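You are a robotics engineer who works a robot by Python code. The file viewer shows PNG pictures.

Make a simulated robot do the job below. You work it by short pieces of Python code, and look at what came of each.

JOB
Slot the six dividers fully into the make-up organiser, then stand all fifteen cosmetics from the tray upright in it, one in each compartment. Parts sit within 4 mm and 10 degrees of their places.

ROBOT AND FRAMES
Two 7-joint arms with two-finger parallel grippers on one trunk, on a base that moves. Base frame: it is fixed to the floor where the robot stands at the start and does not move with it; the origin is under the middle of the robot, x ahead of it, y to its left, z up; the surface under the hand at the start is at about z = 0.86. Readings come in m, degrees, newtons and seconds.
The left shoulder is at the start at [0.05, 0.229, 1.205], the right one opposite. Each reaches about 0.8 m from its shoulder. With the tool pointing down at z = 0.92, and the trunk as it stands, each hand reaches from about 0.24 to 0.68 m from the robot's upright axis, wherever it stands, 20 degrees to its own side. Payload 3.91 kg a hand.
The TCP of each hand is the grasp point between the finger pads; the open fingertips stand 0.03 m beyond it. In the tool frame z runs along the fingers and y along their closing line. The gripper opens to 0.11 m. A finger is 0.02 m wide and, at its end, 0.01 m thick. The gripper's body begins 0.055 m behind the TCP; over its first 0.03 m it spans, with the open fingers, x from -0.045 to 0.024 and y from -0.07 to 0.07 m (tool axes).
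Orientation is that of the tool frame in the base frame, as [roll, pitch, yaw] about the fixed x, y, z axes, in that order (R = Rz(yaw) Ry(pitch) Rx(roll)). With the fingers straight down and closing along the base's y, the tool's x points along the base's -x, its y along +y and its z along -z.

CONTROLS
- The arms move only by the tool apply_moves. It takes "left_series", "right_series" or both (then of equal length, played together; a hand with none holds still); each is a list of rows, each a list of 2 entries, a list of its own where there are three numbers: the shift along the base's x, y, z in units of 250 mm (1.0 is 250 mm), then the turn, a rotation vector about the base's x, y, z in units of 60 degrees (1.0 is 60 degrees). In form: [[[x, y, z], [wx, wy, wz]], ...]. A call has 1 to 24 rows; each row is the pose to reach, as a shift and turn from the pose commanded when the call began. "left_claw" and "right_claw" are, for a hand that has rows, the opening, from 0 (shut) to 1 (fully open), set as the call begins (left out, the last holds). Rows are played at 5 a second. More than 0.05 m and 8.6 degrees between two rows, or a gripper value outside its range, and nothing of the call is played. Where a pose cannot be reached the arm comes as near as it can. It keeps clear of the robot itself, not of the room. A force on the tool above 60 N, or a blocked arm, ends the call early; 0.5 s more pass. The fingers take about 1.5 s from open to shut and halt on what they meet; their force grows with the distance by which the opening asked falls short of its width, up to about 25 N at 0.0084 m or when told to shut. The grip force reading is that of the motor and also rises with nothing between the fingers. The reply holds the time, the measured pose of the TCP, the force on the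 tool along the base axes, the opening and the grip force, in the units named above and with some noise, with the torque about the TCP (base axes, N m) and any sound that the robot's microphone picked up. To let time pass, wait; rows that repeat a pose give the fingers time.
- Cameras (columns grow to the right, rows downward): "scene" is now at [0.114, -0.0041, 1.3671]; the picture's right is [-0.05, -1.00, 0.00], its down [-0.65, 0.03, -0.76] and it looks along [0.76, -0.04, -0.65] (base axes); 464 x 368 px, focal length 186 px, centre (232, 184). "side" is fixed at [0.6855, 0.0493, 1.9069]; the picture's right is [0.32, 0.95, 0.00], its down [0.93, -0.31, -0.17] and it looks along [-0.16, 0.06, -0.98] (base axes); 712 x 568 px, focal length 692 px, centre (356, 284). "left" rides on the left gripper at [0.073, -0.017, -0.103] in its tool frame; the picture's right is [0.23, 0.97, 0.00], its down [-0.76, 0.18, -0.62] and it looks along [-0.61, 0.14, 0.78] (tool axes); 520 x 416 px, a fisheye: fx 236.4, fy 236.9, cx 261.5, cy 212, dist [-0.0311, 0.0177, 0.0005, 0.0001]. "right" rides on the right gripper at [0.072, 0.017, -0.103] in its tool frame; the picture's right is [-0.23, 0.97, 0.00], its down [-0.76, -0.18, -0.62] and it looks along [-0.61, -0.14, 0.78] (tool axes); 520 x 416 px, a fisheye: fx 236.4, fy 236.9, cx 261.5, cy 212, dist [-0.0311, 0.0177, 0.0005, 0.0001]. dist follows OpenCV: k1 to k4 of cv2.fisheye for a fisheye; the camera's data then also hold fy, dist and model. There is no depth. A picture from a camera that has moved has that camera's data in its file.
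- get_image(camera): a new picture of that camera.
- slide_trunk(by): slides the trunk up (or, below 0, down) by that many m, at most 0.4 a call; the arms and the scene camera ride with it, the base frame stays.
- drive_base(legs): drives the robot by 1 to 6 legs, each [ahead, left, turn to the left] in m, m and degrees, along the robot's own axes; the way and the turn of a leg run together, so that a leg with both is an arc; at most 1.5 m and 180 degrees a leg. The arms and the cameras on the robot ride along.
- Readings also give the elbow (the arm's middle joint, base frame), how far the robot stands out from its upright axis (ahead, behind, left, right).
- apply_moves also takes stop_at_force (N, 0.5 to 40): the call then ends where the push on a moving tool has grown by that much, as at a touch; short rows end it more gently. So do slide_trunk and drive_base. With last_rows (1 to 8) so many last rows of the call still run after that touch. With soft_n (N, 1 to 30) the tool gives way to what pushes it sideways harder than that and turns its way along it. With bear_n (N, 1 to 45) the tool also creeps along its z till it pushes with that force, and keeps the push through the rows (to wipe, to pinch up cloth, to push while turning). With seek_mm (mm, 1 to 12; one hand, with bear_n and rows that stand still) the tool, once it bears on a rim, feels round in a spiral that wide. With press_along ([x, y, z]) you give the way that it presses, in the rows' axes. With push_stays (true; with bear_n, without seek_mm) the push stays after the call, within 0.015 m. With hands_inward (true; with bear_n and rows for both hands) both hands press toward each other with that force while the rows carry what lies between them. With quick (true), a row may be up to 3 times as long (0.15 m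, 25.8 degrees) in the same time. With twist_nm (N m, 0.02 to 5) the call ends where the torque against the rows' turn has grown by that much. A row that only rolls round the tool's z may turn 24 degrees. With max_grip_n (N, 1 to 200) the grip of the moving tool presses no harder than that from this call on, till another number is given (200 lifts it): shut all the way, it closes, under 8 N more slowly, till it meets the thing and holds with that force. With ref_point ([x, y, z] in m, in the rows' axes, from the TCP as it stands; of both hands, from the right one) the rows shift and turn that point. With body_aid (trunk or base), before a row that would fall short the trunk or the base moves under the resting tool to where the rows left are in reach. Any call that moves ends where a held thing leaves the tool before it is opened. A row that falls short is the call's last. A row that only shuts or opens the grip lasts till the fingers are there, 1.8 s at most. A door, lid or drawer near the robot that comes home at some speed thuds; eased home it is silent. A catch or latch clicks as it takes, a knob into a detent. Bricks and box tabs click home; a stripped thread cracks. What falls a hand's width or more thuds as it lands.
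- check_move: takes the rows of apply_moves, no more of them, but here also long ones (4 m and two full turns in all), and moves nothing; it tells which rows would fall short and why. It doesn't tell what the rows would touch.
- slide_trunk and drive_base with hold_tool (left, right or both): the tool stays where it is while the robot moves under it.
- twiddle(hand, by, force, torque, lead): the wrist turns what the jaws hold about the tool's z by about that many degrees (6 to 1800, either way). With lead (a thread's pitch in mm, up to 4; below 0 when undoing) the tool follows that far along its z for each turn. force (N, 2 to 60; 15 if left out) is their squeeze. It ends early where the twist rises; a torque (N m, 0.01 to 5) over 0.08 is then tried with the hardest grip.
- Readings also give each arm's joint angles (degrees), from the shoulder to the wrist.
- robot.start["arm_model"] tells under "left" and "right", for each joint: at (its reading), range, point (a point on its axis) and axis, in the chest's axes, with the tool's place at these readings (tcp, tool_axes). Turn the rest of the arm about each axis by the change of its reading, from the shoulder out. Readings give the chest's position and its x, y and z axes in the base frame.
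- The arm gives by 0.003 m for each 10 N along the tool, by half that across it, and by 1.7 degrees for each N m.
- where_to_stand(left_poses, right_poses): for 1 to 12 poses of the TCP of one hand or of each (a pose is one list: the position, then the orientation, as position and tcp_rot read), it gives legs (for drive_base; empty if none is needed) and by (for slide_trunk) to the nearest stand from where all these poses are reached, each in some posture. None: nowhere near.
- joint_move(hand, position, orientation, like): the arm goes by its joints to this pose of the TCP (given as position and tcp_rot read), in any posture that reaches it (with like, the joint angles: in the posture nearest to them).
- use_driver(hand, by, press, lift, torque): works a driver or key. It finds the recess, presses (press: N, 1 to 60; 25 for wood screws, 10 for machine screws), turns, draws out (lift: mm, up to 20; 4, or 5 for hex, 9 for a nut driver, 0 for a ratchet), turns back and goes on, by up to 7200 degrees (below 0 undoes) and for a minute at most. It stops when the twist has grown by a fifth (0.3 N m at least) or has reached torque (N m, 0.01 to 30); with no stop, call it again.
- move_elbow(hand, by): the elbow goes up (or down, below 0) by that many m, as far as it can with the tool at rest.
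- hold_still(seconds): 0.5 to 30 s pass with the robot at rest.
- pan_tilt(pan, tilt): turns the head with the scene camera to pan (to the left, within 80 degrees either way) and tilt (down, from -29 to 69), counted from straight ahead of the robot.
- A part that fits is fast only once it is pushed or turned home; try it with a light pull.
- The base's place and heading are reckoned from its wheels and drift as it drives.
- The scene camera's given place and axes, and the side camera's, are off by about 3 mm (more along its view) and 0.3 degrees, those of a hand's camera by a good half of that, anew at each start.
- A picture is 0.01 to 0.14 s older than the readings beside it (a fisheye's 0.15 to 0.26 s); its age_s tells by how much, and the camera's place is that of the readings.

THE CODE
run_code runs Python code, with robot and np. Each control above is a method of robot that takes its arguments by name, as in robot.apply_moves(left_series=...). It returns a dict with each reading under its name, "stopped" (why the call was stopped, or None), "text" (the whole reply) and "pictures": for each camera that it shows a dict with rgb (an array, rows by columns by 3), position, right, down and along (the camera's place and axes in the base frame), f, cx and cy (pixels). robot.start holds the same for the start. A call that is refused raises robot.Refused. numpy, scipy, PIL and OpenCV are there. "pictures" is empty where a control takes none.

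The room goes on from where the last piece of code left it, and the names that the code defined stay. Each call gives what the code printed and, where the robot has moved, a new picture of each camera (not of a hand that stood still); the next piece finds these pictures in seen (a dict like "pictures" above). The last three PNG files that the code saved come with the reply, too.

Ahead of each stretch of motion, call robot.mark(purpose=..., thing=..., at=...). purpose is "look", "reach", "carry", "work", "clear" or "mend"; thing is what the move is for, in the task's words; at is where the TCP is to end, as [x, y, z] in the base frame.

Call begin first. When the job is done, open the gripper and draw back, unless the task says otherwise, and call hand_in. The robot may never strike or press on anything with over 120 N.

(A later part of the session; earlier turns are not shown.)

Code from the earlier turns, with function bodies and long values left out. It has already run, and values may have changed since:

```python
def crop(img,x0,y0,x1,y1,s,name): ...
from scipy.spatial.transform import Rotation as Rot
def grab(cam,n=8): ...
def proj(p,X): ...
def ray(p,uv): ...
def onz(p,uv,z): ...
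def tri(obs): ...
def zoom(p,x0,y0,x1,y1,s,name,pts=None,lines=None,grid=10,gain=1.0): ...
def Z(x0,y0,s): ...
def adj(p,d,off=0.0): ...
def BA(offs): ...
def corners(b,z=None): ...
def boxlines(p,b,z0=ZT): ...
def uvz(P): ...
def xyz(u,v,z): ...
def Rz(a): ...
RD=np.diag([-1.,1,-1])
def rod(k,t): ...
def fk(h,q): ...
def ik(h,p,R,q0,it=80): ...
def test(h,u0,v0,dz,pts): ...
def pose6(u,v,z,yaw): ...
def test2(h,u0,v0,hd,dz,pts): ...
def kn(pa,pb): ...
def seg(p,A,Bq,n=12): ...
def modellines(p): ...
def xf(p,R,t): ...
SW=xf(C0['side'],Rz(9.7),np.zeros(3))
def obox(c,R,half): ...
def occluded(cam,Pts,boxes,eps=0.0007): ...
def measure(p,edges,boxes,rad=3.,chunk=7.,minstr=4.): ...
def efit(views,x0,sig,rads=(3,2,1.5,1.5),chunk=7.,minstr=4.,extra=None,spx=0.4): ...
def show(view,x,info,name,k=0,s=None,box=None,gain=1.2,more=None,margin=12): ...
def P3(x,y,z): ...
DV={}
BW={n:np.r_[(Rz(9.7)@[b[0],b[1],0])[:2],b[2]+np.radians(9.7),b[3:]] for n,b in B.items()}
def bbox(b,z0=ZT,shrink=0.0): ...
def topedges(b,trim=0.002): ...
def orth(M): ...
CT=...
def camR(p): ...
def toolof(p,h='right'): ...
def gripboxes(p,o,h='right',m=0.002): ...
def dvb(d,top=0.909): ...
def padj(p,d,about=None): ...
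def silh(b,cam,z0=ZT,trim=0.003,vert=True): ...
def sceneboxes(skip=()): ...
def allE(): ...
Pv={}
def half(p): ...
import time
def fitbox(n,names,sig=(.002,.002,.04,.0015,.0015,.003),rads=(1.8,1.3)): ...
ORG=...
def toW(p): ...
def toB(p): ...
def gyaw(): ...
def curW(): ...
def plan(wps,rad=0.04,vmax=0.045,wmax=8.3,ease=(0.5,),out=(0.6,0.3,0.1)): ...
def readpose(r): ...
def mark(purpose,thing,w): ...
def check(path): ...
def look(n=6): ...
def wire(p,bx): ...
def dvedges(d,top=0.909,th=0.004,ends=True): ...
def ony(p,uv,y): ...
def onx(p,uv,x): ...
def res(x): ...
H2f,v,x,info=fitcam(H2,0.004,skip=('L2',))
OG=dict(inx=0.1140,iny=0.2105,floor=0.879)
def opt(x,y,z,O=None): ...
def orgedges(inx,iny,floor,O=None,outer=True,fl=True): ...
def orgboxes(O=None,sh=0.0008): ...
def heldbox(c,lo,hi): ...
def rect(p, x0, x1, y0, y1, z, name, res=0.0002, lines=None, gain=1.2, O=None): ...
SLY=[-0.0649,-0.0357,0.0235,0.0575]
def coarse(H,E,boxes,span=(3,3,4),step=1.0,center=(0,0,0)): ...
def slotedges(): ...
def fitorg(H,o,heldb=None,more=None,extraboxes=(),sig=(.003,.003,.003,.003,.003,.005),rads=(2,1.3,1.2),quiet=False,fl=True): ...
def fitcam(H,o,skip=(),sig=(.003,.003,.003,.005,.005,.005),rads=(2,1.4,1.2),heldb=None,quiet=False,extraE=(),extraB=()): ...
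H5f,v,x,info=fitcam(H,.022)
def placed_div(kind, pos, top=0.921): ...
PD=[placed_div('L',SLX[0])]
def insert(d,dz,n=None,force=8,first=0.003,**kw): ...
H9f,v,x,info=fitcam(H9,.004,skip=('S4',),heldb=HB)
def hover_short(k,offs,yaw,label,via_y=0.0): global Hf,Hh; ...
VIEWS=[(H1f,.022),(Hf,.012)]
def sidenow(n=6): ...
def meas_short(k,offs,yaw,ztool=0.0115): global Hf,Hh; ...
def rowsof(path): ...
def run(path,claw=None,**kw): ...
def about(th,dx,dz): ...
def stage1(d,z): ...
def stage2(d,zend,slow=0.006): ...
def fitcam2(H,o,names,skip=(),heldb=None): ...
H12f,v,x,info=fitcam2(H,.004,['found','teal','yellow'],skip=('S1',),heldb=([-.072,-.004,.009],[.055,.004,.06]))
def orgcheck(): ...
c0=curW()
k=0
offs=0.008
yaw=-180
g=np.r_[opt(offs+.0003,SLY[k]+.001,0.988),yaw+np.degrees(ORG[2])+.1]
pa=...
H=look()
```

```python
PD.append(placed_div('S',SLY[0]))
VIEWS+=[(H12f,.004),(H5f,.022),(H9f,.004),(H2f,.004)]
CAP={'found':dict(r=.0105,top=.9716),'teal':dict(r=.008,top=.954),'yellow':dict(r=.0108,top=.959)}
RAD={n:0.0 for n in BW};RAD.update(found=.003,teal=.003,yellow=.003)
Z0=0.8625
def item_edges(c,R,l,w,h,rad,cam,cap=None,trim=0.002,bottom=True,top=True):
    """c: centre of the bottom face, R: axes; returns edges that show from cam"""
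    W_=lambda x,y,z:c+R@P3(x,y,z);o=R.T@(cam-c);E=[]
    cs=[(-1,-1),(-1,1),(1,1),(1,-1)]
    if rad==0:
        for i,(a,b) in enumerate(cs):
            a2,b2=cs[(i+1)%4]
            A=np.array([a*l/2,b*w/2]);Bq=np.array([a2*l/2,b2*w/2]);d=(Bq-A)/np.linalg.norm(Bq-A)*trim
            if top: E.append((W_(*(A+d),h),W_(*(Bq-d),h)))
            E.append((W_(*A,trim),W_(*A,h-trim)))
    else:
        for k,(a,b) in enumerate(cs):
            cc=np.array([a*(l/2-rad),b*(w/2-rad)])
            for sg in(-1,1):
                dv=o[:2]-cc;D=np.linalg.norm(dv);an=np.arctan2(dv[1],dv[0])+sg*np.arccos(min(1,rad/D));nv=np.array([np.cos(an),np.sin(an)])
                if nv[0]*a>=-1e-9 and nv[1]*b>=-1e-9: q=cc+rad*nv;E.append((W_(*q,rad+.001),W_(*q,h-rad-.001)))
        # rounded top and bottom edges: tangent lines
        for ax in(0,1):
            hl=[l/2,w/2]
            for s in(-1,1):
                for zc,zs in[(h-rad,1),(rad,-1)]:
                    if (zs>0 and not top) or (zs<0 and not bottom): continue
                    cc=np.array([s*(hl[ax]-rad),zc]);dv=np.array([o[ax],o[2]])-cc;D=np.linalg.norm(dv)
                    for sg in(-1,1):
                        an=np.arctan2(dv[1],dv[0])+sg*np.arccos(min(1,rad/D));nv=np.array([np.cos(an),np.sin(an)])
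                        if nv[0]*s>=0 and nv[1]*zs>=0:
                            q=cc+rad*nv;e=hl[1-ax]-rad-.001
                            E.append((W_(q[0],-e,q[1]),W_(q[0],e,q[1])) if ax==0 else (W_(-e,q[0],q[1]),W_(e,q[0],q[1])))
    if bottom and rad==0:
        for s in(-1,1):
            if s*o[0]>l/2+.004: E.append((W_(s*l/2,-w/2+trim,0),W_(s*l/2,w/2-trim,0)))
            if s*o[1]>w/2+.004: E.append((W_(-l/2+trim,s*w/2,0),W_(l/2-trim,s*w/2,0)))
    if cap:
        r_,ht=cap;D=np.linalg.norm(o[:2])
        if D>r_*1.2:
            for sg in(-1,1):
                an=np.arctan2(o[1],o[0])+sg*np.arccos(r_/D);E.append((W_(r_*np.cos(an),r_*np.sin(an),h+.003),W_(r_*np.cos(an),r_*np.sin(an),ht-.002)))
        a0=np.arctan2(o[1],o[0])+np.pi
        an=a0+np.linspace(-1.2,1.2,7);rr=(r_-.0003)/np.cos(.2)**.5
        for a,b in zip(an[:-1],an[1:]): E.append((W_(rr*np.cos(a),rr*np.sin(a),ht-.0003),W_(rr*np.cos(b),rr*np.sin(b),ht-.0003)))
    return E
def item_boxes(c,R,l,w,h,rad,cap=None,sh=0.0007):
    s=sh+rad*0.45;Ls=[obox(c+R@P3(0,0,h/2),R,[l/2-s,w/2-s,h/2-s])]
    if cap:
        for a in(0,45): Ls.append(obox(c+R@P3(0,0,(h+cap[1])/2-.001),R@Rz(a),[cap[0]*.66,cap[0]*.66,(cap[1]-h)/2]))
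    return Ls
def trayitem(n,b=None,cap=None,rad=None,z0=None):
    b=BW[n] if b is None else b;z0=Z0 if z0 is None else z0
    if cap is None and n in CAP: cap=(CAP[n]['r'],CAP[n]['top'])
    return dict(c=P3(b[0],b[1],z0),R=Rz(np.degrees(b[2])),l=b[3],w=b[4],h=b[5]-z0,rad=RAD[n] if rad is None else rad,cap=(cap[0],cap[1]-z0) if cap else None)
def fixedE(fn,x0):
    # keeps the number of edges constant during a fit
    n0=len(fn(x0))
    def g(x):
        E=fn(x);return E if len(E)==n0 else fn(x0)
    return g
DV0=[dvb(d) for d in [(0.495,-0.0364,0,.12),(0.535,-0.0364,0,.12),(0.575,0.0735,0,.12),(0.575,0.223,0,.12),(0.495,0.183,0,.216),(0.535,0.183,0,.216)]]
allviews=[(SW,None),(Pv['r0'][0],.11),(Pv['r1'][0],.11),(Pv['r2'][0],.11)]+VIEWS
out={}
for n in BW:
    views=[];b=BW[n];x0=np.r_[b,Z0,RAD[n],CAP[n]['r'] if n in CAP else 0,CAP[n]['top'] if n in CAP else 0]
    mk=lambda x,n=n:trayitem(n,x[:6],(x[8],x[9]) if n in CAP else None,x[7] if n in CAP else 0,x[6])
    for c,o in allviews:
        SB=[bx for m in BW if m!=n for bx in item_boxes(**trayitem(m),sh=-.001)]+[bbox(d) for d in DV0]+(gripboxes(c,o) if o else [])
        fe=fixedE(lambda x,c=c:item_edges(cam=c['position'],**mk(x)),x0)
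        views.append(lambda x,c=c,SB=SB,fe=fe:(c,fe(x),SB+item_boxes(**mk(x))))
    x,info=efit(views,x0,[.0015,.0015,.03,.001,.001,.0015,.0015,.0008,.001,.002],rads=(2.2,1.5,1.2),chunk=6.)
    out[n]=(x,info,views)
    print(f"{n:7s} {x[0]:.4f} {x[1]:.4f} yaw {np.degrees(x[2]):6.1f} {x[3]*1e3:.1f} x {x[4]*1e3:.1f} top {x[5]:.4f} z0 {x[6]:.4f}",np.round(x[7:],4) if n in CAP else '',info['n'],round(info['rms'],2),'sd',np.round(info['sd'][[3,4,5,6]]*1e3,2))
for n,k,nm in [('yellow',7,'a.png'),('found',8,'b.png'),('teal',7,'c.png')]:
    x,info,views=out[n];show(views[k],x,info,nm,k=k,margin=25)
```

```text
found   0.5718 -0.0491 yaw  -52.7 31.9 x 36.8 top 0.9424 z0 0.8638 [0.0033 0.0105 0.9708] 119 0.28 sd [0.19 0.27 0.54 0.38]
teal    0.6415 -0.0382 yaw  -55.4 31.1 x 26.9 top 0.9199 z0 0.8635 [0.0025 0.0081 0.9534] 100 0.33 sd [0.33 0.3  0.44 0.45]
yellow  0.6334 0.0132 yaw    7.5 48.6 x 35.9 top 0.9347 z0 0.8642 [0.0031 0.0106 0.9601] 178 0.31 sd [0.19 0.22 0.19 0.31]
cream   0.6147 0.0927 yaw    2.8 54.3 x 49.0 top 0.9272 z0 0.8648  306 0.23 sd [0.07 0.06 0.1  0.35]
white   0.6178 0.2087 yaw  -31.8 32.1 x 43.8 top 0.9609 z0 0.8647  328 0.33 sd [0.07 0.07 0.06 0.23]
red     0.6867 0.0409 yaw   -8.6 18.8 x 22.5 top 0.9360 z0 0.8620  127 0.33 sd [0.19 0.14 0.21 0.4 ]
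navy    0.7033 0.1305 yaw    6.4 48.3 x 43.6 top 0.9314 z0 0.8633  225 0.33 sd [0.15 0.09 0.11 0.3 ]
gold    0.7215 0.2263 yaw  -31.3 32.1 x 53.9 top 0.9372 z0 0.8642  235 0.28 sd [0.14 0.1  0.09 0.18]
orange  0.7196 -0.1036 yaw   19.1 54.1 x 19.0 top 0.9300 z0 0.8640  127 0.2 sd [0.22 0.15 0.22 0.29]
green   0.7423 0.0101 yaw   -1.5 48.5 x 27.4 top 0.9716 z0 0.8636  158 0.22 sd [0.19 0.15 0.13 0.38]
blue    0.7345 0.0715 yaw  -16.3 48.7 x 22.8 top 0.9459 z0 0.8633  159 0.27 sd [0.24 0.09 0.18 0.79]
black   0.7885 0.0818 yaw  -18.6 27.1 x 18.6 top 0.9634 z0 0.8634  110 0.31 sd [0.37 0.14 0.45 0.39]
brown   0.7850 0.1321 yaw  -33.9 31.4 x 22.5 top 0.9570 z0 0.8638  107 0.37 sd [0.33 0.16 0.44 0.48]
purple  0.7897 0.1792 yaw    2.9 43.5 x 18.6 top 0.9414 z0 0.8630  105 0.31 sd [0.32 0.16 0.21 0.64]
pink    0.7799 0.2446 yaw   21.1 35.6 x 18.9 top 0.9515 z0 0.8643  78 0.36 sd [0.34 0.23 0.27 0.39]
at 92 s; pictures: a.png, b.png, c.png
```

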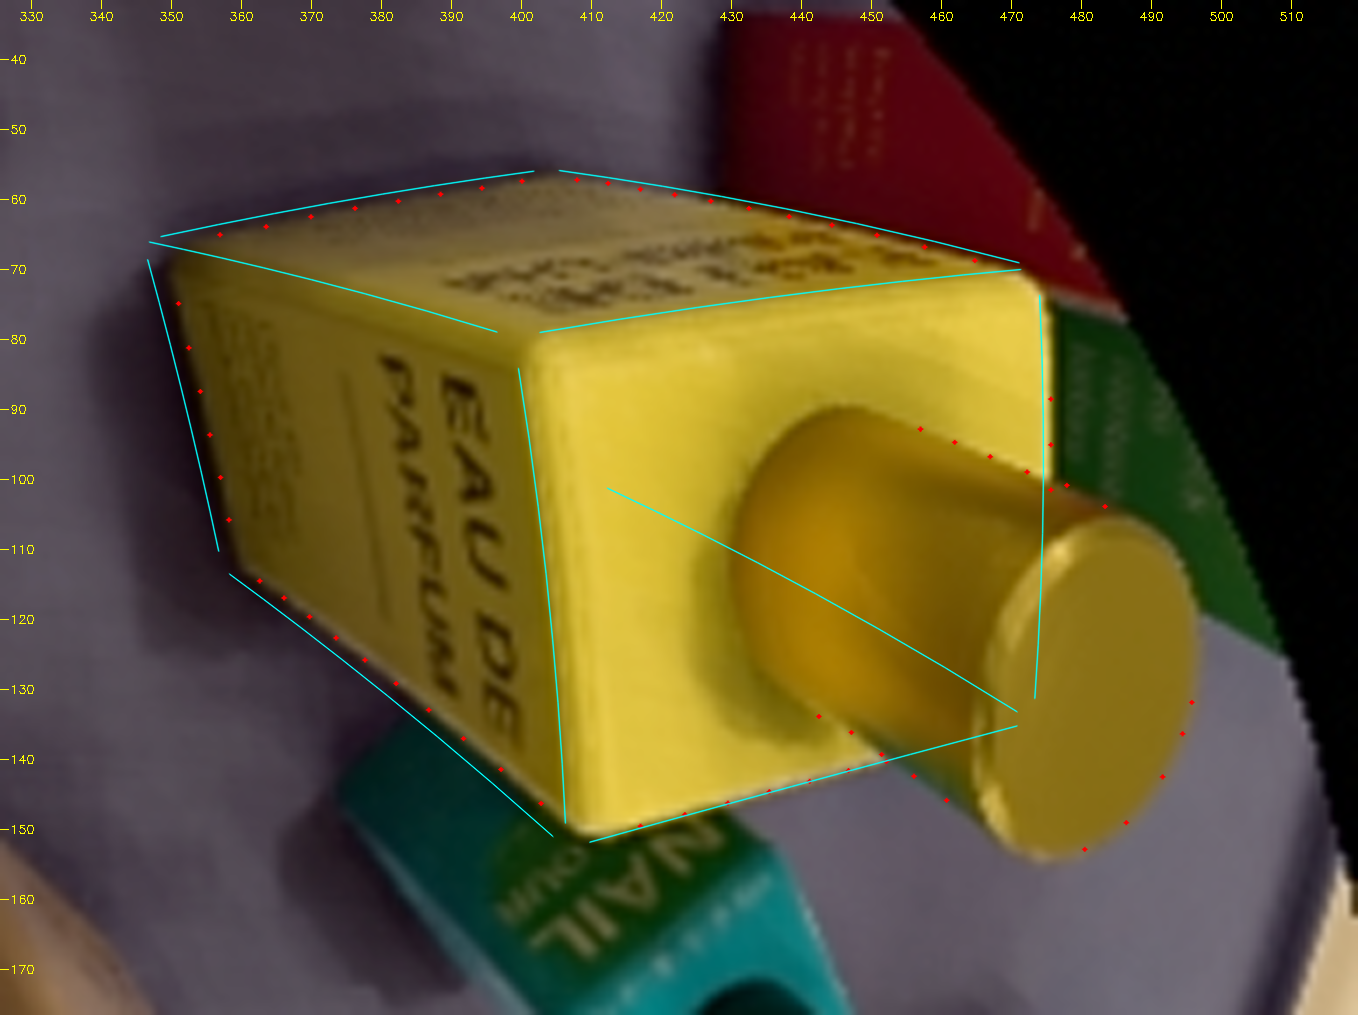

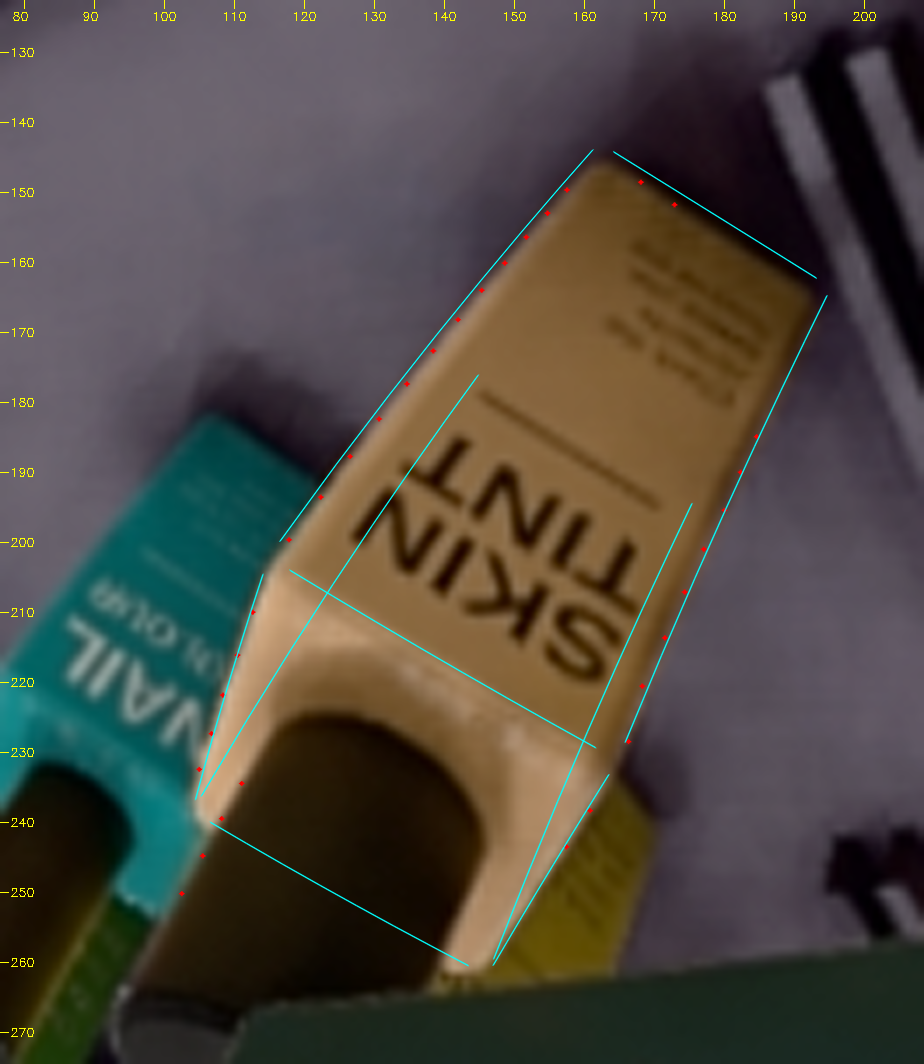

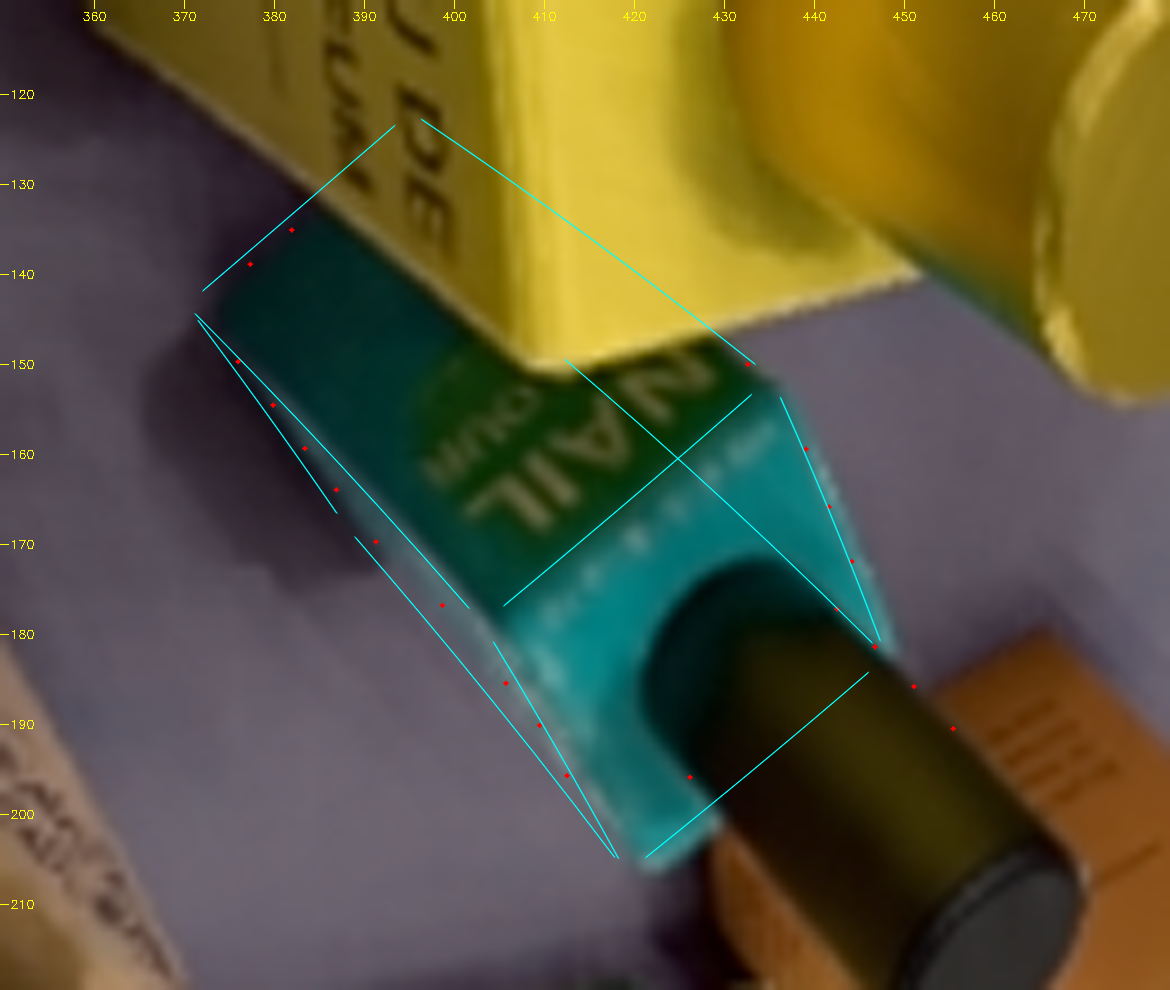

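```python
for n,(x,info,_) in out.items():
    BW[n]=x[:6].copy()
    if n in CAP: RAD[n]=x[7];CAP[n]=dict(r=x[8],top=x[9])
BW['found'][3:5]=[.0319,.0360];BW['teal'][3:5]=[.0318,.0273]
Z0=0.8637;ZT=Z0;RISE=0.0131;DTOP=0.921
CELL=dict(found=(0,0),brown=(0,1),gold=(0,2),teal=(0,3),white=(0,4),yellow=(1,0),blue=(1,1),cream=(1,2),green=(1,3),navy=(1,4),pink=(2,0),red=(2,1),orange=(2,2),black=(2,3),purple=(2,4))
SLX=[-0.02095,0.0338]
def cellc(n):
    i,j=CELL[n];xs=[-OG['inx']/2-.002]+SLX+[OG['inx']/2+.002];ys=[-OG['iny']/2-.002]+SLY+[OG['iny']/2+.002]
    return np.array([(xs[i]+xs[i+1])/2,(ys[j]+ys[j+1])/2]),np.array([xs[i+1]-xs[i]-.004,ys[j+1]-ys[j]-.004])
ALONGX={n:abs(BW[n][3]-cellc(n)[1][0])<0.004 for n in BW}     # is the l-dimension along x when placed
for n in BW: print(n,ALONGX[n],np.round(cellc(n)[1]*1e3,1),np.round(BW[n][3:5]*1e3,1))
def placedb(n):
    b=BW[n].copy();c=cellc(n)[0];b[:2]=opt(c[0],c[1],0)[:2];b[2]=ORG[2]+(0 if ALONGX[n] else np.pi/2);b[5]+=RISE;return b
def rectpts(c,a,l,w): return corners([c[0],c[1],a,l,w,0])[:,:2]
def polydist(A,Bq):
    best=-1e9
    for Pp,Q in((A,Bq),(Bq,A)):
        for i in range(len(Pp)):
            e=Pp[(i+1)%len(Pp)]-Pp[i];nv=np.array([e[1],-e[0]]);nv/=np.linalg.norm(nv)
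            if nv@(Pp[i]-Pp.mean(0))<0: nv=-nv
            best=max(best,((Q-Pp[i])@nv).min())
    return best
def shapes(n,b,rise=0):
    Ls=[(rectpts(b[:2],b[2],b[3],b[4]),b[5])]
    if n in CAP: Ls.append((np.array([b[:2]+CAP[n]['r']*1.04*np.array([np.cos(t),np.sin(t)]) for t in np.arange(12)*np.pi/6]),CAP[n]['top']+rise))
    return Ls
def tiplimit(c,close_ang,opening,shs,m=0.002,up=0.003):
    """lowest fingertip height allowed by these shapes; close_ang: direction of the closing line"""
    e=np.array([np.cos(close_ang),np.sin(close_ang)]);z=-1
    for poly,top in shs:
        for s in(-1,1):
            if polydist(rectpts(c+s*e*(opening/2+.005),close_ang,.010,.020),poly)<m: z=max(z,top+up)
            if polydist(rectpts(c+s*e*(opening/2+.0075),close_ang,.015,.021),poly)<m: z=max(z,top+up-.028)
        if polydist(rectpts(c,close_ang,.145,.092),poly)<m: z=max(z,top+.005-.083)
    return z
NM=list(BW);OPT={}
for n in NM:
    b=BW[n];pb=placedb(n);Ls=[]
    for ax in(0,1):       # close along l (0) or w (1)
        for part in(['body','cap'] if n in CAP else ['body']):
            if n=='teal' and part=='body': continue
            wd=b[3+ax] if part=='body' else 2*CAP[n]['r'];top=b[5]-RAD[n]*.7 if part=='body' else CAP[n]['top']
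            dmax=0.024 if part=='body' else min(.024,CAP[n]['top']-b[5]-.003)
            dmax=min(dmax,top+RISE-DTOP-.003)
            pick={m:top-tiplimit(b[:2],b[2]+ax*np.pi/2,wd+.009,shapes(m,BW[m])) for m in NM if m!=n}
            plc={m:top+RISE-tiplimit(pb[:2],pb[2]+ax*np.pi/2,wd+.006,shapes(m,placedb(m),RISE),m=.0015) for m in NM if m!=n}
            Ls.append(dict(ax=ax,part=part,wd=wd,top=top,dmax=dmax,pick=np.array([pick.get(m,1) for m in NM]),plc=np.array([plc.get(m,1) for m in NM])))
    OPT[n]=Ls
    for o in Ls: print(n,o['ax'],o['part'],'dmax',round(o['dmax']*1e3),'pick',{m:round(d*1e3) for m,d in zip(NM,o['pick']) if d<o['dmax']},'place',{m:round(d*1e3) for m,d in zip(NM,o['plc']) if d<o['dmax']})
```

```text
found True [33.8 38.4] [31.9 36. ]
teal True [33.8 30. ] [31.8 27.3]
yellow True [50.7 38.4] [48.6 35.9]
cream True [50.7 55.2] [54.3 49. ]
white True [33.8 45.8] [32.1 43.8]
red True [21.  25.2] [18.8 22.5]
navy True [50.7 45.8] [48.3 43.6]
gold True [33.8 55.2] [32.1 53.9]
orange False [21.  55.2] [54.1 19. ]
green True [50.7 30. ] [48.5 27.4]
blue True [50.7 25.2] [48.7 22.8]
black False [21. 30.] [27.1 18.6]
brown True [33.8 25.2] [31.4 22.5]
purple False [21.  45.8] [43.5 18.6]
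pink False [21.  38.4] [35.6 18.9]
found 0 body dmax 24 pick {} place {'yellow': 2}
found 0 cap dmax 24 pick {} place {}
found 1 body dmax 24 pick {} place {'brown': -20}
found 1 cap dmax 24 pick {} place {'brown': 11}
teal 0 cap dmax 24 pick {} place {'green': -21}
teal 1 cap dmax 24 pick {} place {'white': -11, 'gold': 13}
yellow 0 body dmax 22 pick {'red': 22} place {'found': -41, 'pink': -22}
yellow 0 cap dmax 22 pick {} place {}
yellow 1 body dmax 22 pick {'teal': 10} place {'blue': -16}
yellow 1 cap dmax 22 pick {} place {'blue': 11}
cream 0 body dmax 16 pick {} place {'gold': -13, 'orange': -6}
cream 1 body dmax 16 pick {} place {'green': -47, 'blue': -22}
white 0 body dmax 24 pick {} place {}
white 1 body dmax 24 pick {} place {'teal': 5}
red 0 body dmax 24 pick {} place {'blue': -13}
red 1 body dmax 24 pick {} place {'orange': 3, 'pink': -19}
navy 0 body dmax 21 pick {} place {'white': -33, 'purple': -13}
navy 1 body dmax 21 pick {'blue': 10} place {'green': -43}
gold 0 body dmax 24 pick {} place {'cream': 7}
gold 1 body dmax 24 pick {} place {'teal': -19, 'brown': -23}
orange 0 body dmax 19 pick {} place {'red': -9, 'black': -36}
orange 1 body dmax 19 pick {} place {'cream': 0}
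green 0 body dmax 24 pick {} place {'teal': 15, 'black': 5}
green 1 body dmax 24 pick {} place {}
blue 0 body dmax 24 pick {} place {'red': 7, 'brown': -14}
blue 1 body dmax 24 pick {} place {'yellow': -17, 'cream': 16}
black 0 body dmax 24 pick {} place {'purple': 19}
black 1 body dmax 24 pick {} place {'green': -11}
brown 0 body dmax 24 pick {} place {'blue': 8}
brown 1 body dmax 24 pick {} place {'found': -17, 'gold': 17}
purple 0 body dmax 24 pick {} place {'black': -25}
purple 1 body dmax 24 pick {'brown': 9} place {'navy': 7}
pink 0 body dmax 24 pick {'gold': 11} place {'red': 13}
pink 1 body dmax 24 pick {} place {'yellow': 14}
at 92 s; pictures: none, as the robot has not moved
```

```python
ALONGX['cream']=False
TRAY=list(BW);PLACED={}
def obstacles(skip=()):
    Ls=[(p,t,n) for n in TRAY if n not in skip for p,t in shapes(n,BW[n])]
    Ls+=[(p,t,n) for n,b in PLACED.items() if n not in skip for p,t in shapes(n,b,RISE)]
    Ls.append((rectpts(ORG[:2],ORG[2],ORG[3],ORG[4]),DTOP,'organiser'))
    Ls.append((rectpts([.645,.09],0,.36,.43),0.876,'tray'))
    return Ls
def bodies(w,opening,held=None):
    a=np.radians(w[3]+90);e=np.array([np.cos(a),np.sin(a)]);tx=np.array([np.cos(a+np.pi/2),np.sin(a+np.pi/2)]);c=w[:2];Ls=[]
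    for s in(-1,1):
        Ls.append((rectpts(c+s*e*(opening/2+.005),a,.010,.020),w[2]-.030,'tip'))
        Ls.append((rectpts(c+s*e*(opening/2+.0075),a,.015,.021),w[2]-.002,'finger'))
    Ls.append((rectpts(c-tx*.0105,a,.142,.069),w[2]+.052,'palm'))
    Ls.append((rectpts(c+tx*.072,a+0,.075,.05),w[2]+.08,'camera'))
    if held: Ls.append((rectpts(c,a,held['wy'],held['wx']),w[2]-held['zb'],'item'))
    return Ls
def clearance(path,opening,held=None,skip=(),mz=0.008,start=None):
    Pp=np.r_[[curW() if start is None else start],np.array(path)[:,:4]];t=np.arange(len(Pp));tt=np.arange(-1.5,len(Pp)+.6,.2)
    D=np.stack([np.interp(tt,t,Pp[:,k]) for k in range(4)],1)
    from scipy.ndimage import uniform_filter1d
    OB=obstacles(skip);cen=np.array([o[0].mean(0) for o in OB]);rad=np.array([np.linalg.norm(o[0]-o[0].mean(0),axis=1).max() for o in OB]);tops=np.array([o[1] for o in OB])
    worst={}
    for Dd in (D,uniform_filter1d(D,7,axis=0,mode='nearest')):
        for w in Dd:
            for poly,zb,nm in bodies(w,opening,held):
                pc_=poly.mean(0);pr=np.linalg.norm(poly-pc_,axis=1).max()
                for k in np.nonzero((np.linalg.norm(cen-pc_,axis=1)<rad+pr+.015)&(tops+mz>zb))[0]:
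                    if OB[k][2]=='tray' and nm=='item' and np.linalg.norm(w[:2]-Pp[0,:2])<.006: continue
                    # heights at the two ends of the path are taken as they are
                    near_end=min(np.linalg.norm(w[:2]-Pp[0,:2]),np.linalg.norm(w[:2]-Pp[-1,:2]))<.004
                    if near_end and tops[k]+.002<zb: continue
                    d=polydist(poly,OB[k][0]);key=(nm,OB[k][2])
                    if d<worst.get(key,(0.015,))[0]: worst[key]=(d,near_end)
    return worst
def transit(goal,opening,held=None,skip=(),out=(0.6,0.35,0.12,0.03),ease=(0.4,),need=0.009,z1min=0.0,z2min=0.0,wmax=8.3,start=None):
    c0=curW();goal=np.array(goal,float);best=None
    e0=clearance([c0],opening,held,skip);e1=clearance([goal],opening,held,skip,start=goal)
    def ok(wst): return all(d>=min(need,min(e0.get(k,(1,))[0],e1.get(k,(1,))[0])-.0012) for k,(d,ne) in wst.items())
    cands=sorted([(a+b+.3*abs(c0[2]+a-goal[2]-b),a,b) for a in np.arange(max(.035,z1min),.19,.015) for b in np.arange(max(.02,z2min),.19,.015)])
    for _,a,b in cands:
        pa=plan([c0+[0,0,a,0],goal+[0,0,b,0],goal],rad=0.03,out=out,ease=ease,wmax=wmax)
        wst=clearance(pa,opening,held,skip)
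        if ok(wst):
            print('path: up %.3f, down %.3f, rows %d'%(a,b,len(pa)),{k:round(d*1e3,1) for k,(d,ne) in wst.items()});return pa
    raise RuntimeError('no path')
# name: closing axis, part, depth, grasp yaw, place yaw
JOB={'cream':(0,'body',.0165,-87.2,0),'orange':(0,'body',.019,-70.9,0),'gold':(1,'body',.024,-31.3,0),'navy':(0,'body',.020,-83.6,-90),'purple':(0,'body',.024,-87.1,0),
'red':(0,'body',.024,-98.6,-90),'blue':(1,'body',.0155,-16.3,0),'brown':(1,'body',.0165,-33.9,0),'found':(0,'body',.024,-142.7,-90),'pink':(1,'body',.024,-158.9,-90),
'yellow':(0,'cap',.021,-82.5,-90),'teal':(0,'cap',.024,-145.4,-90),'black':(0,'body',.018,-108.6,-180),'green':(1,'body',.024,-181.5,-180),'white':(0,'body',.024,-121.8,-90)}
LABEL=dict(cream='loose powder box',orange='blush box',gold='sun glow box',navy='night cream box',purple='purple cosmetic box',red='lipstick',blue='blue cosmetic box',brown='cover stick',found='skin tint bottle',pink='pink cosmetic box',yellow='perfume bottle',teal='nail colour bottle',black='black cosmetic box',green='hand cream box',white='eye serum box')
def ffoff(yaw):   # where the finger centre ends up relative to the command
    return Rz(yaw)@RD@np.array([0.0010,0,0])+[-.0002,-.0007,0]
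def gspec(n):
    ax,part,dep,yg,yp=JOB[n];b=BW[n];top=b[5] if part=='body' else CAP[n]['top']
    wd=b[3+ax] if part=='body' else 2*CAP[n]['r'];zt=top-dep+.030
    held=dict(wy=b[3+ax],wx=b[4-ax],zb=zt-Z0)
    return np.r_[P3(b[0],b[1],zt)-ffoff(yg),yg],wd,held
t0=time.time()
g,wd,held=gspec('cream');print(g,wd,held)
pa=transit(g,wd+.010,skip=('organiser',)) if False else None
ob=obstacles
print(clearance([g],wd+.010,start=g))
```

```text
[  0.61492072   0.09239415   0.94074216 -87.2       ] 0.05430441481994847 {'wy': np.float64(0.05430441481994847), 'wx': np.float64(0.049045779375510856), 'zb': np.float64(0.07704215714754636)}
{('tip', 'cream'): (np.float64(0.004764337946936464), np.True_)}
at 92 s; pictures: none, as the robot has not moved
```

```python
c0=curW()
mark('clear','short divider 4',c0+[0,0,.04,0])
r=run([c0,c0,c0+[0,0,.015,0],c0+[0,0,.04,0]],claw=0.012)
Hd=look();Hdf,v,x,info=fitorg(Hd,.012,None,extraboxes=PD)
n='cream';g,wd,held=gspec(n)
pa=transit(g,wd+.010,z1min=.02)
print(np.round(pa,3))
mark('reach',LABEL[n],g)
r=run(pa,claw=wd+.010)
assert not r['stopped'] and np.linalg.norm(r['right_wrist_force'])<3
r=run([g],claw=0.0)
Hg=look()
```

```text
t=93.4 rows=4 z=0.9760 err mm [-0.6 -0.6  1. ] yaw -0.05 tilt [-0.1 -0.1] F [ 0.4 -0.  -0.4] T [0.01 0.02 0.  ] open 0.0117 grip 0.0 q [  62.   52.  -61.  105. -104.  100.   82.]
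cam adj [ 0.4  0.3 -9.9] [0.13 0.03 0.05] n 169 rms 0.22 | tcp [0.59   0.3983 0.9681] tcp-cmd [ 0.1 -0.5 -6.9] rot [-0.1  -0.15  0.07]
path: up 0.035, down 0.065, rows 17 {('tip', 'cream'): np.float64(4.8)}
[[ 5.90000e-01  3.97000e-01  9.92000e-01 -1.79709e+02]
 [ 5.92000e-01  3.73000e-01  1.00900e+00 -1.72450e+02]
 [ 5.94000e-01  3.48000e-01  1.00900e+00 -1.64683e+02]
 [ 5.96000e-01  3.22000e-01  1.00900e+00 -1.56916e+02]
 [ 5.98000e-01  2.97000e-01  1.00900e+00 -1.49149e+02]
 [ 6.00000e-01  2.71000e-01  1.00800e+00 -1.41382e+02]
 [ 6.02000e-01  2.45000e-01  1.00800e+00 -1.33615e+02]
 [ 6.04000e-01  2.20000e-01  1.00800e+00 -1.25848e+02]
 [ 6.07000e-01  1.94000e-01  1.00700e+00 -1.18082e+02]
 [ 6.09000e-01  1.69000e-01  1.00700e+00 -1.10315e+02]
 [ 6.11000e-01  1.43000e-01  1.00600e+00 -1.02548e+02]
 [ 6.13000e-01  1.17000e-01  1.00600e+00 -9.47810e+01]
 [ 6.15000e-01  9.40000e-02  9.87000e-01 -8.75950e+01]
 [ 6.15000e-01  9.20000e-02  9.62000e-01 -8.72000e+01]
 [ 6.15000e-01  9.20000e-02  9.47000e-01 -8.72000e+01]
 [ 6.15000e-01  9.20000e-02  9.42000e-01 -8.72000e+01]
 [ 6.15000e-01  9.20000e-02  9.41000e-01 -8.72000e+01]]
t=97.1 rows=17 z=0.9418 err mm [-0.7 -0.5  1.1] yaw -0.10 tilt [-0.3  -0.01] F [-0.9 -0.3  0.4] T [-0.04  0.04  0.  ] open 0.064 grip 0.0 q [ 48. 103. -69. 108. -88.  68. -52.]
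t=98.0 rows=1 z=0.9417 err mm [-0.8 -0.4  1. ] yaw -0.20 tilt [-0.1 -0. ] F [-0.5  0.3 -0.5] T [0.01 0.02 0.01] open 0.0521 grip 24.5 q [ 48. 103. -69. 108. -88.  68. -52.]
at 98 s; pictures: scene, right, side
```

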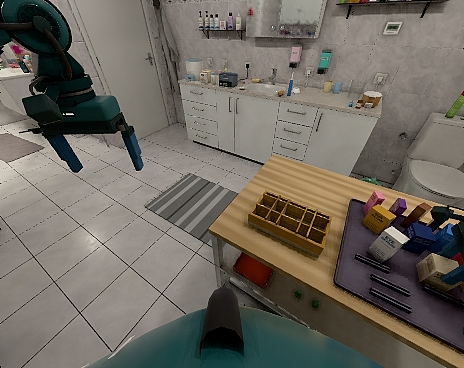

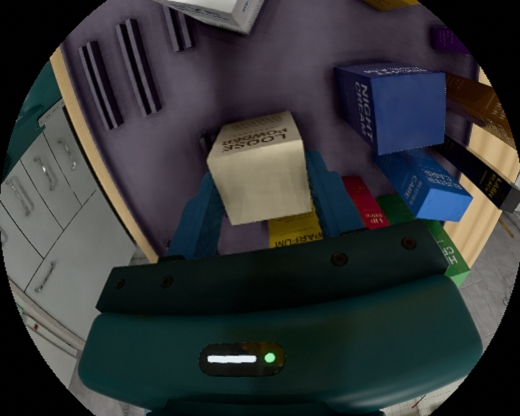

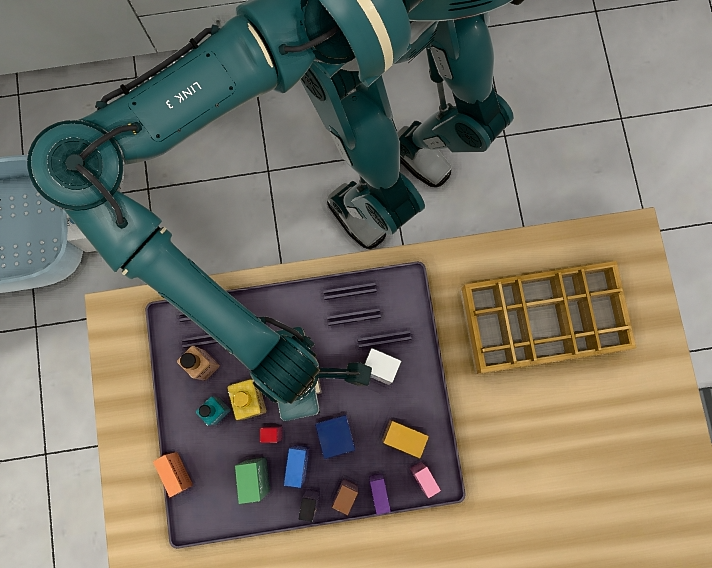

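```python
def divedges(slx,sly,top,th=0.004):
    E=[];xs=[-.0575]+list(slx)+[.0575];ys=[-.106]+list(sly)+[.106]
    for s in(-1,1):
        for xx in slx:
            for a,b in zip(ys[:-1],ys[1:]): E.append((opt(xx+s*th/2,a+.0045,top),opt(xx+s*th/2,b-.0045,top)))
        for y in sly:
            for a,b in zip(xs[:-1],xs[1:]): E.append((opt(a+.003,y+s*th/2,top),opt(b-.003,y+s*th/2,top)))
    return E
sn=sidenow(12)
def v1(x): return Hdf,divedges(x[:2],x[2:6],x[6],x[7]),PD+gripboxes(Hdf,.012)
def v2(x): return sn,divedges(x[:2],x[2:6],x[6],x[7]),PD
x,info=efit([v1],SLX+SLY+[.921,.004],[.001]*6+[.001,.0003],rads=(1.5,1.2));print(np.round(x*1e3,2),info['n'],info['rms'],np.round(info['sd']*1e3,2))
show(v1,x,info,'a.png')
gl=[[[-.065,y+s*.002],[.065,y+s*.002]] for y in SLY for s in(-1,1)]+[[[xx+s*.002,-.113],[xx+s*.002,.113]] for xx in SLX for s in(-1,1)]
rect(sn,-.07,.07,-.12,.12,0.921,'b.png',res=0.00016,lines=gl,gain=1.2)
def toolcam(H):
    q=dict(H);Rc,tc=CT['right'];q['position']=tc;q['right'],q['down'],q['along']=Rc.T;return q
RF=np.diag([1.,-1,-1])
def inhand(H,n,opening,x0=None,sig=None,occ=(),name=None,rads=(3,2,1.3,1.2)):
    ax,part,dep,yg,yp=JOB[n];b=BW[n];_,wd,held=gspec(n);pc=toolcam(H);h=b[5]-Z0
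    cap=(CAP[n]['r'],CAP[n]['top']-Z0) if n in CAP else None
    if x0 is None: x0=[0,0,held['zb'],0,0,0,held['wx']-.0003,held['wy']-.0003]
    if sig is None: sig=[.002,.0004,.001,.005,.007,.008 if part=='body' else .03,.0003,.0005]
    def mk(x): return dict(c=np.array(x[:3]),R=Rot.from_rotvec(x[3:6]).as_matrix()@RF,l=x[6],w=x[7],h=h,rad=RAD[n],cap=cap)
    GB=gripboxes(pc,opening+.0045,m=.0012) if part=='body' else gripboxes(pc,opening+.002,m=.0012)
    Rt,tt=toolof(H);OC=[(Rt.T@(c-tt),Rt.T@R,hh) for c,R,hh in occ]
    fe=fixedE(lambda x:item_edges(cam=pc['position'],**mk(x)),np.array(x0,float))
    v=lambda x:(pc,fe(x),GB+OC+item_boxes(**mk(x)))
    x,info=efit([v],x0,sig,rads=rads,chunk=6.)
    print('in hand: bottom centre mm',np.round(x[:3]*1e3,2),'rot',np.round(np.degrees(x[3:6]),2),'size',np.round(x[6:]*1e3,1),'n',info['n'],'rms %.2f'%info['rms'],'sd',np.round(info['sd'][:3]*1e3,2))
    if name: show(v,x,info,name,margin=25,gain=1.4)
    return x,mk(x),info
xg,_,_=inhand(Hg,'cream',r['right_opening'],name='c.png')
```

```text
[-20.93  33.96 -64.93 -35.92  24.07  57.89 921.67   4.1 ] 168 0.10636710038459957 [0.4  0.18 0.09 0.19 0.41 0.54 0.57 0.06]
in hand: bottom centre mm [-0.88 -0.08 78.25] rot [-0.02 -0.44 -0.02] size [48.9 53.1] n 72 rms 0.19 sd [0.26 0.16 0.48]
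at 98 s; pictures: a.png, b.png, c.png
```

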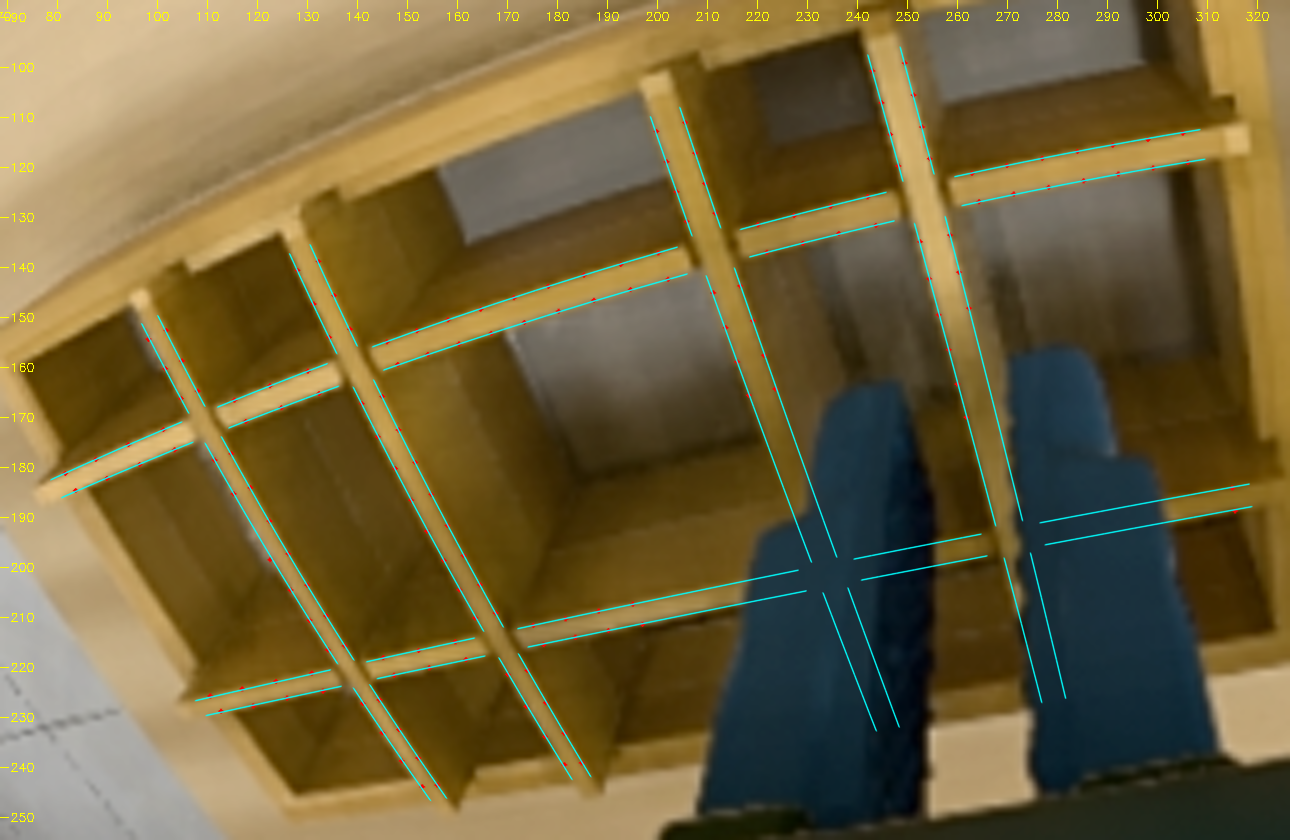

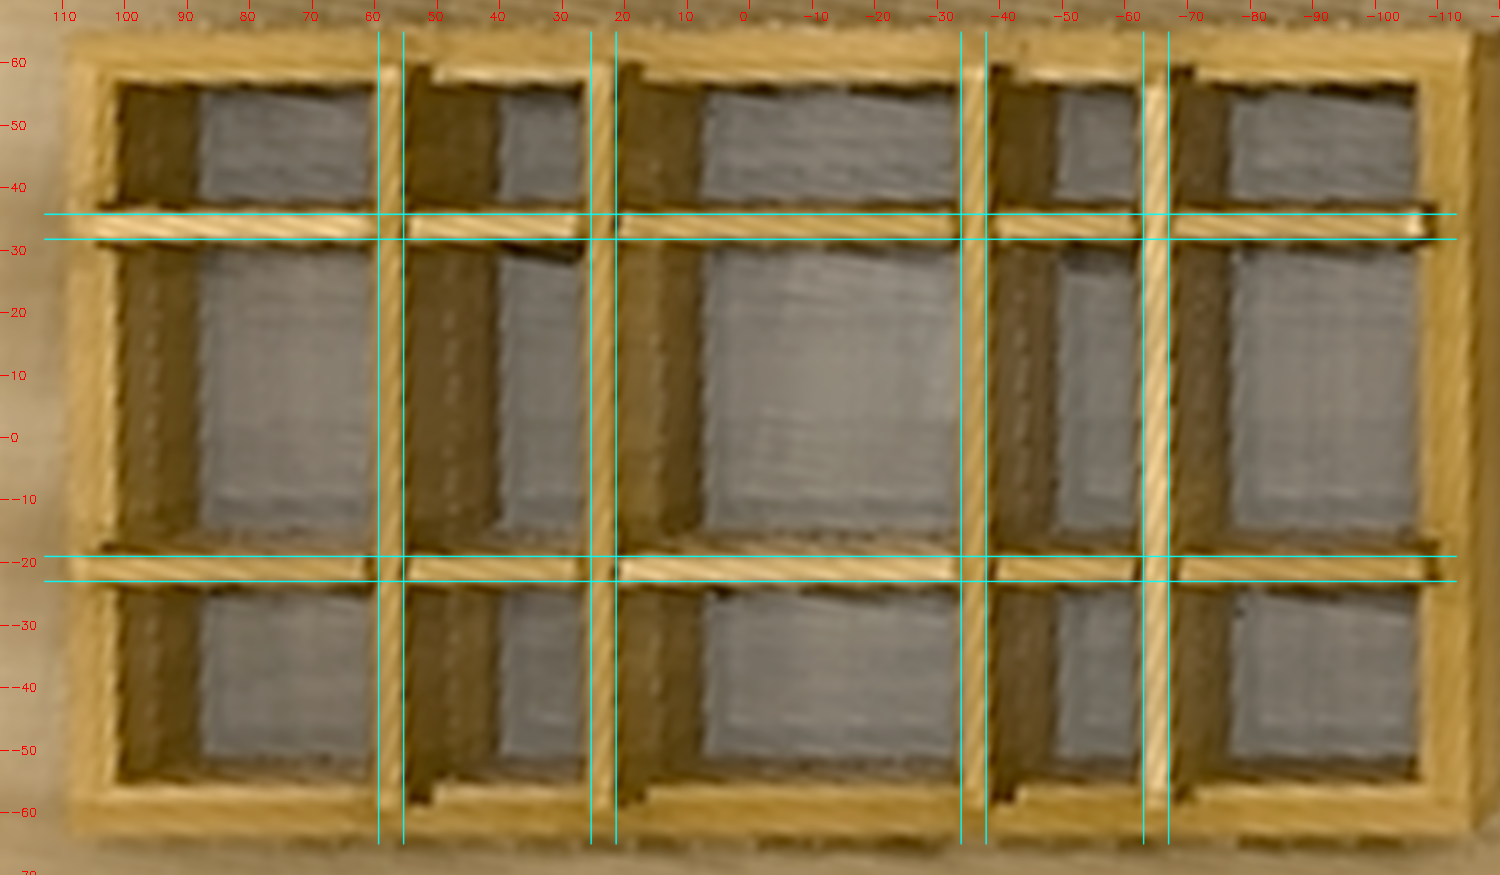

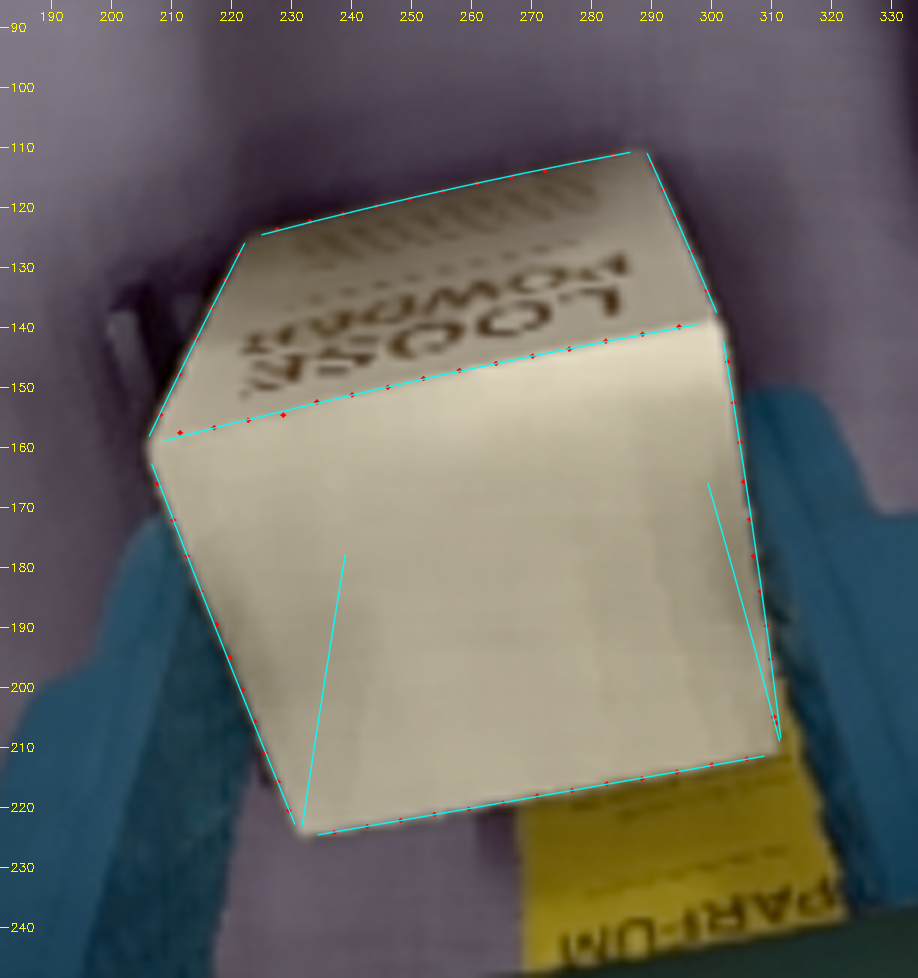

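```python
SLY=[-0.0650,-0.0359,0.0238,0.0576];SLX=[-0.02095,0.0339]
PD=[placed_div('L',a) for a in SLX]+[placed_div('S',a) for a in SLY]
def placedboxes(sh=-.0012):
    return [bx for m,b in PLACED.items() for bx in item_boxes(**trayitem(m,b,(CAP[m]['r'],CAP[m]['top']+RISE) if m in CAP else None,z0=Z0+RISE),sh=sh)]
ST={}
def carry(n,xg,opening):
    ax,part,dep,yg,yp=JOB[n];_,wd,held=gspec(n);held['zb']=xg[2]
    yaw=yp+np.degrees(ORG[2])+np.degrees(xg[5]);c=cellc(n)[0]
    tcp=opt(c[0],c[1],DTOP+.0065)-Rz(yaw)@RD@xg[:3]
    g=np.r_[tcp-ffoff(yaw)*[1,1,0],yaw]
    if n in TRAY: TRAY.remove(n)
    pa=transit(g,opening+.001,held,out=(0.6,0.3,0.08,0.0),z1min=.035)
    mark('carry',LABEL[n],g-[0,0,.05,0])
    r=run(pa)
    assert not r['stopped']
    ST.update(n=n,xg=xg,opening=r['right_opening'])
    return hovermeas()
def hovermeas(names=('a.png','b.png')):
    n=ST['n'];xg=ST['xg'];op=ST['opening'];H=look(8);ST['H']=H
    PB=placedboxes()
    Hc=padj(H,np.r_[0,0,-.002,0,0,0])
    part=JOB[n][1]
    x,it,info=inhand(Hc,n,op,x0=xg,sig=[.001,.0004,.0004,.004,.005,.005 if part=='body' else .015,.0001,.0001],occ=PB,name=names[1],rads=(1.6,1.2))
    hx,hy=x[6]/2+.002,x[7]/2+.002
    hb=([x[0]-hx,x[1]-hy,x[2]-it['h']-.002],[x[0]+hx,x[1]+hy,x[2]+.001])
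    Hf,v,xx,inf2=fitorg(H,op+.001,hb,more=divedges(SLX,SLY,0.9212,.0041),extraboxes=PD+PB,fl=False)
    Rt,tt=toolof(Hf);Ro=Rz(np.degrees(ORG[2]));cb=Ro.T@(tt+Rt@it['c']-P3(ORG[0],ORG[1],0));Ri=Ro.T@Rt@it['R']
    c,sz=cellc(n);yaw=(np.degrees(np.arctan2(Ri[1,0],Ri[0,0]))+45)%90-45;lean=Ri[:2,2]
    d=c-cb[:2]
    print('bottom z %.4f  needed shift mm'%cb[2],np.round(d*1e3,2),'yaw %.2f'%(-yaw),'lean over 45 mm',np.round(lean*45,2),'cam sd',np.round(inf2['sd'][:3]*1e3,2))
    bt=[tt+Rt@(it['c']+it['R']@P3(a*x[6]/2,b*x[7]/2,0)) for a,b in[(-1,-1),(-1,1),(1,1),(1,-1),(-1,-1)]]
    show(v,xx,inf2,names[0],more=[(proj(Hf,np.array(bt)),(255,0,255))],gain=1.3)
    ST.update(d=d,dyaw=-yaw,lean=lean,zb=cb[2],x=x,Hf=Hf)
    return d
ST['op']=r['right_opening']
carry('cream',xg,r['right_opening'])
```

```text
path: up 0.110, down 0.050, rows 18 {}
t=101.7 rows=18 z=1.0061 err mm [-0.5 -0.2  0.4] yaw 0.17 tilt [0.2 0.1] F [ 0.1 -0.3 -0.2] T [ 0.02  0.   -0.01] open 0.0521 grip 24.0 q [ 76.  44. -73.  97. -99.  99. -95.]
in hand: bottom centre mm [-6.500e-01 -4.000e-02  7.841e+01] rot [-0.06 -0.11 -0.02] size [48.9 53.1] n 73 rms 0.30 sd [0.13 0.15 0.2 ]
cam adj [-0.  -1.5 -0.1] [-0.25 -0.09  0.19] n 294 rms 0.22 | tcp [0.5876 0.4567 1.0082] tcp-cmd [-1.7 -1.   2.5] rot [0.16 0.02 0.27]
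bottom z 0.9298  needed shift mm [0.75 0.09] yaw -0.26 lean over 45 mm [-0.07 -0.17] cam sd [0.35 0.25 0.14]
at 102 s; pictures: scene, right, side, b.png, a.png
```

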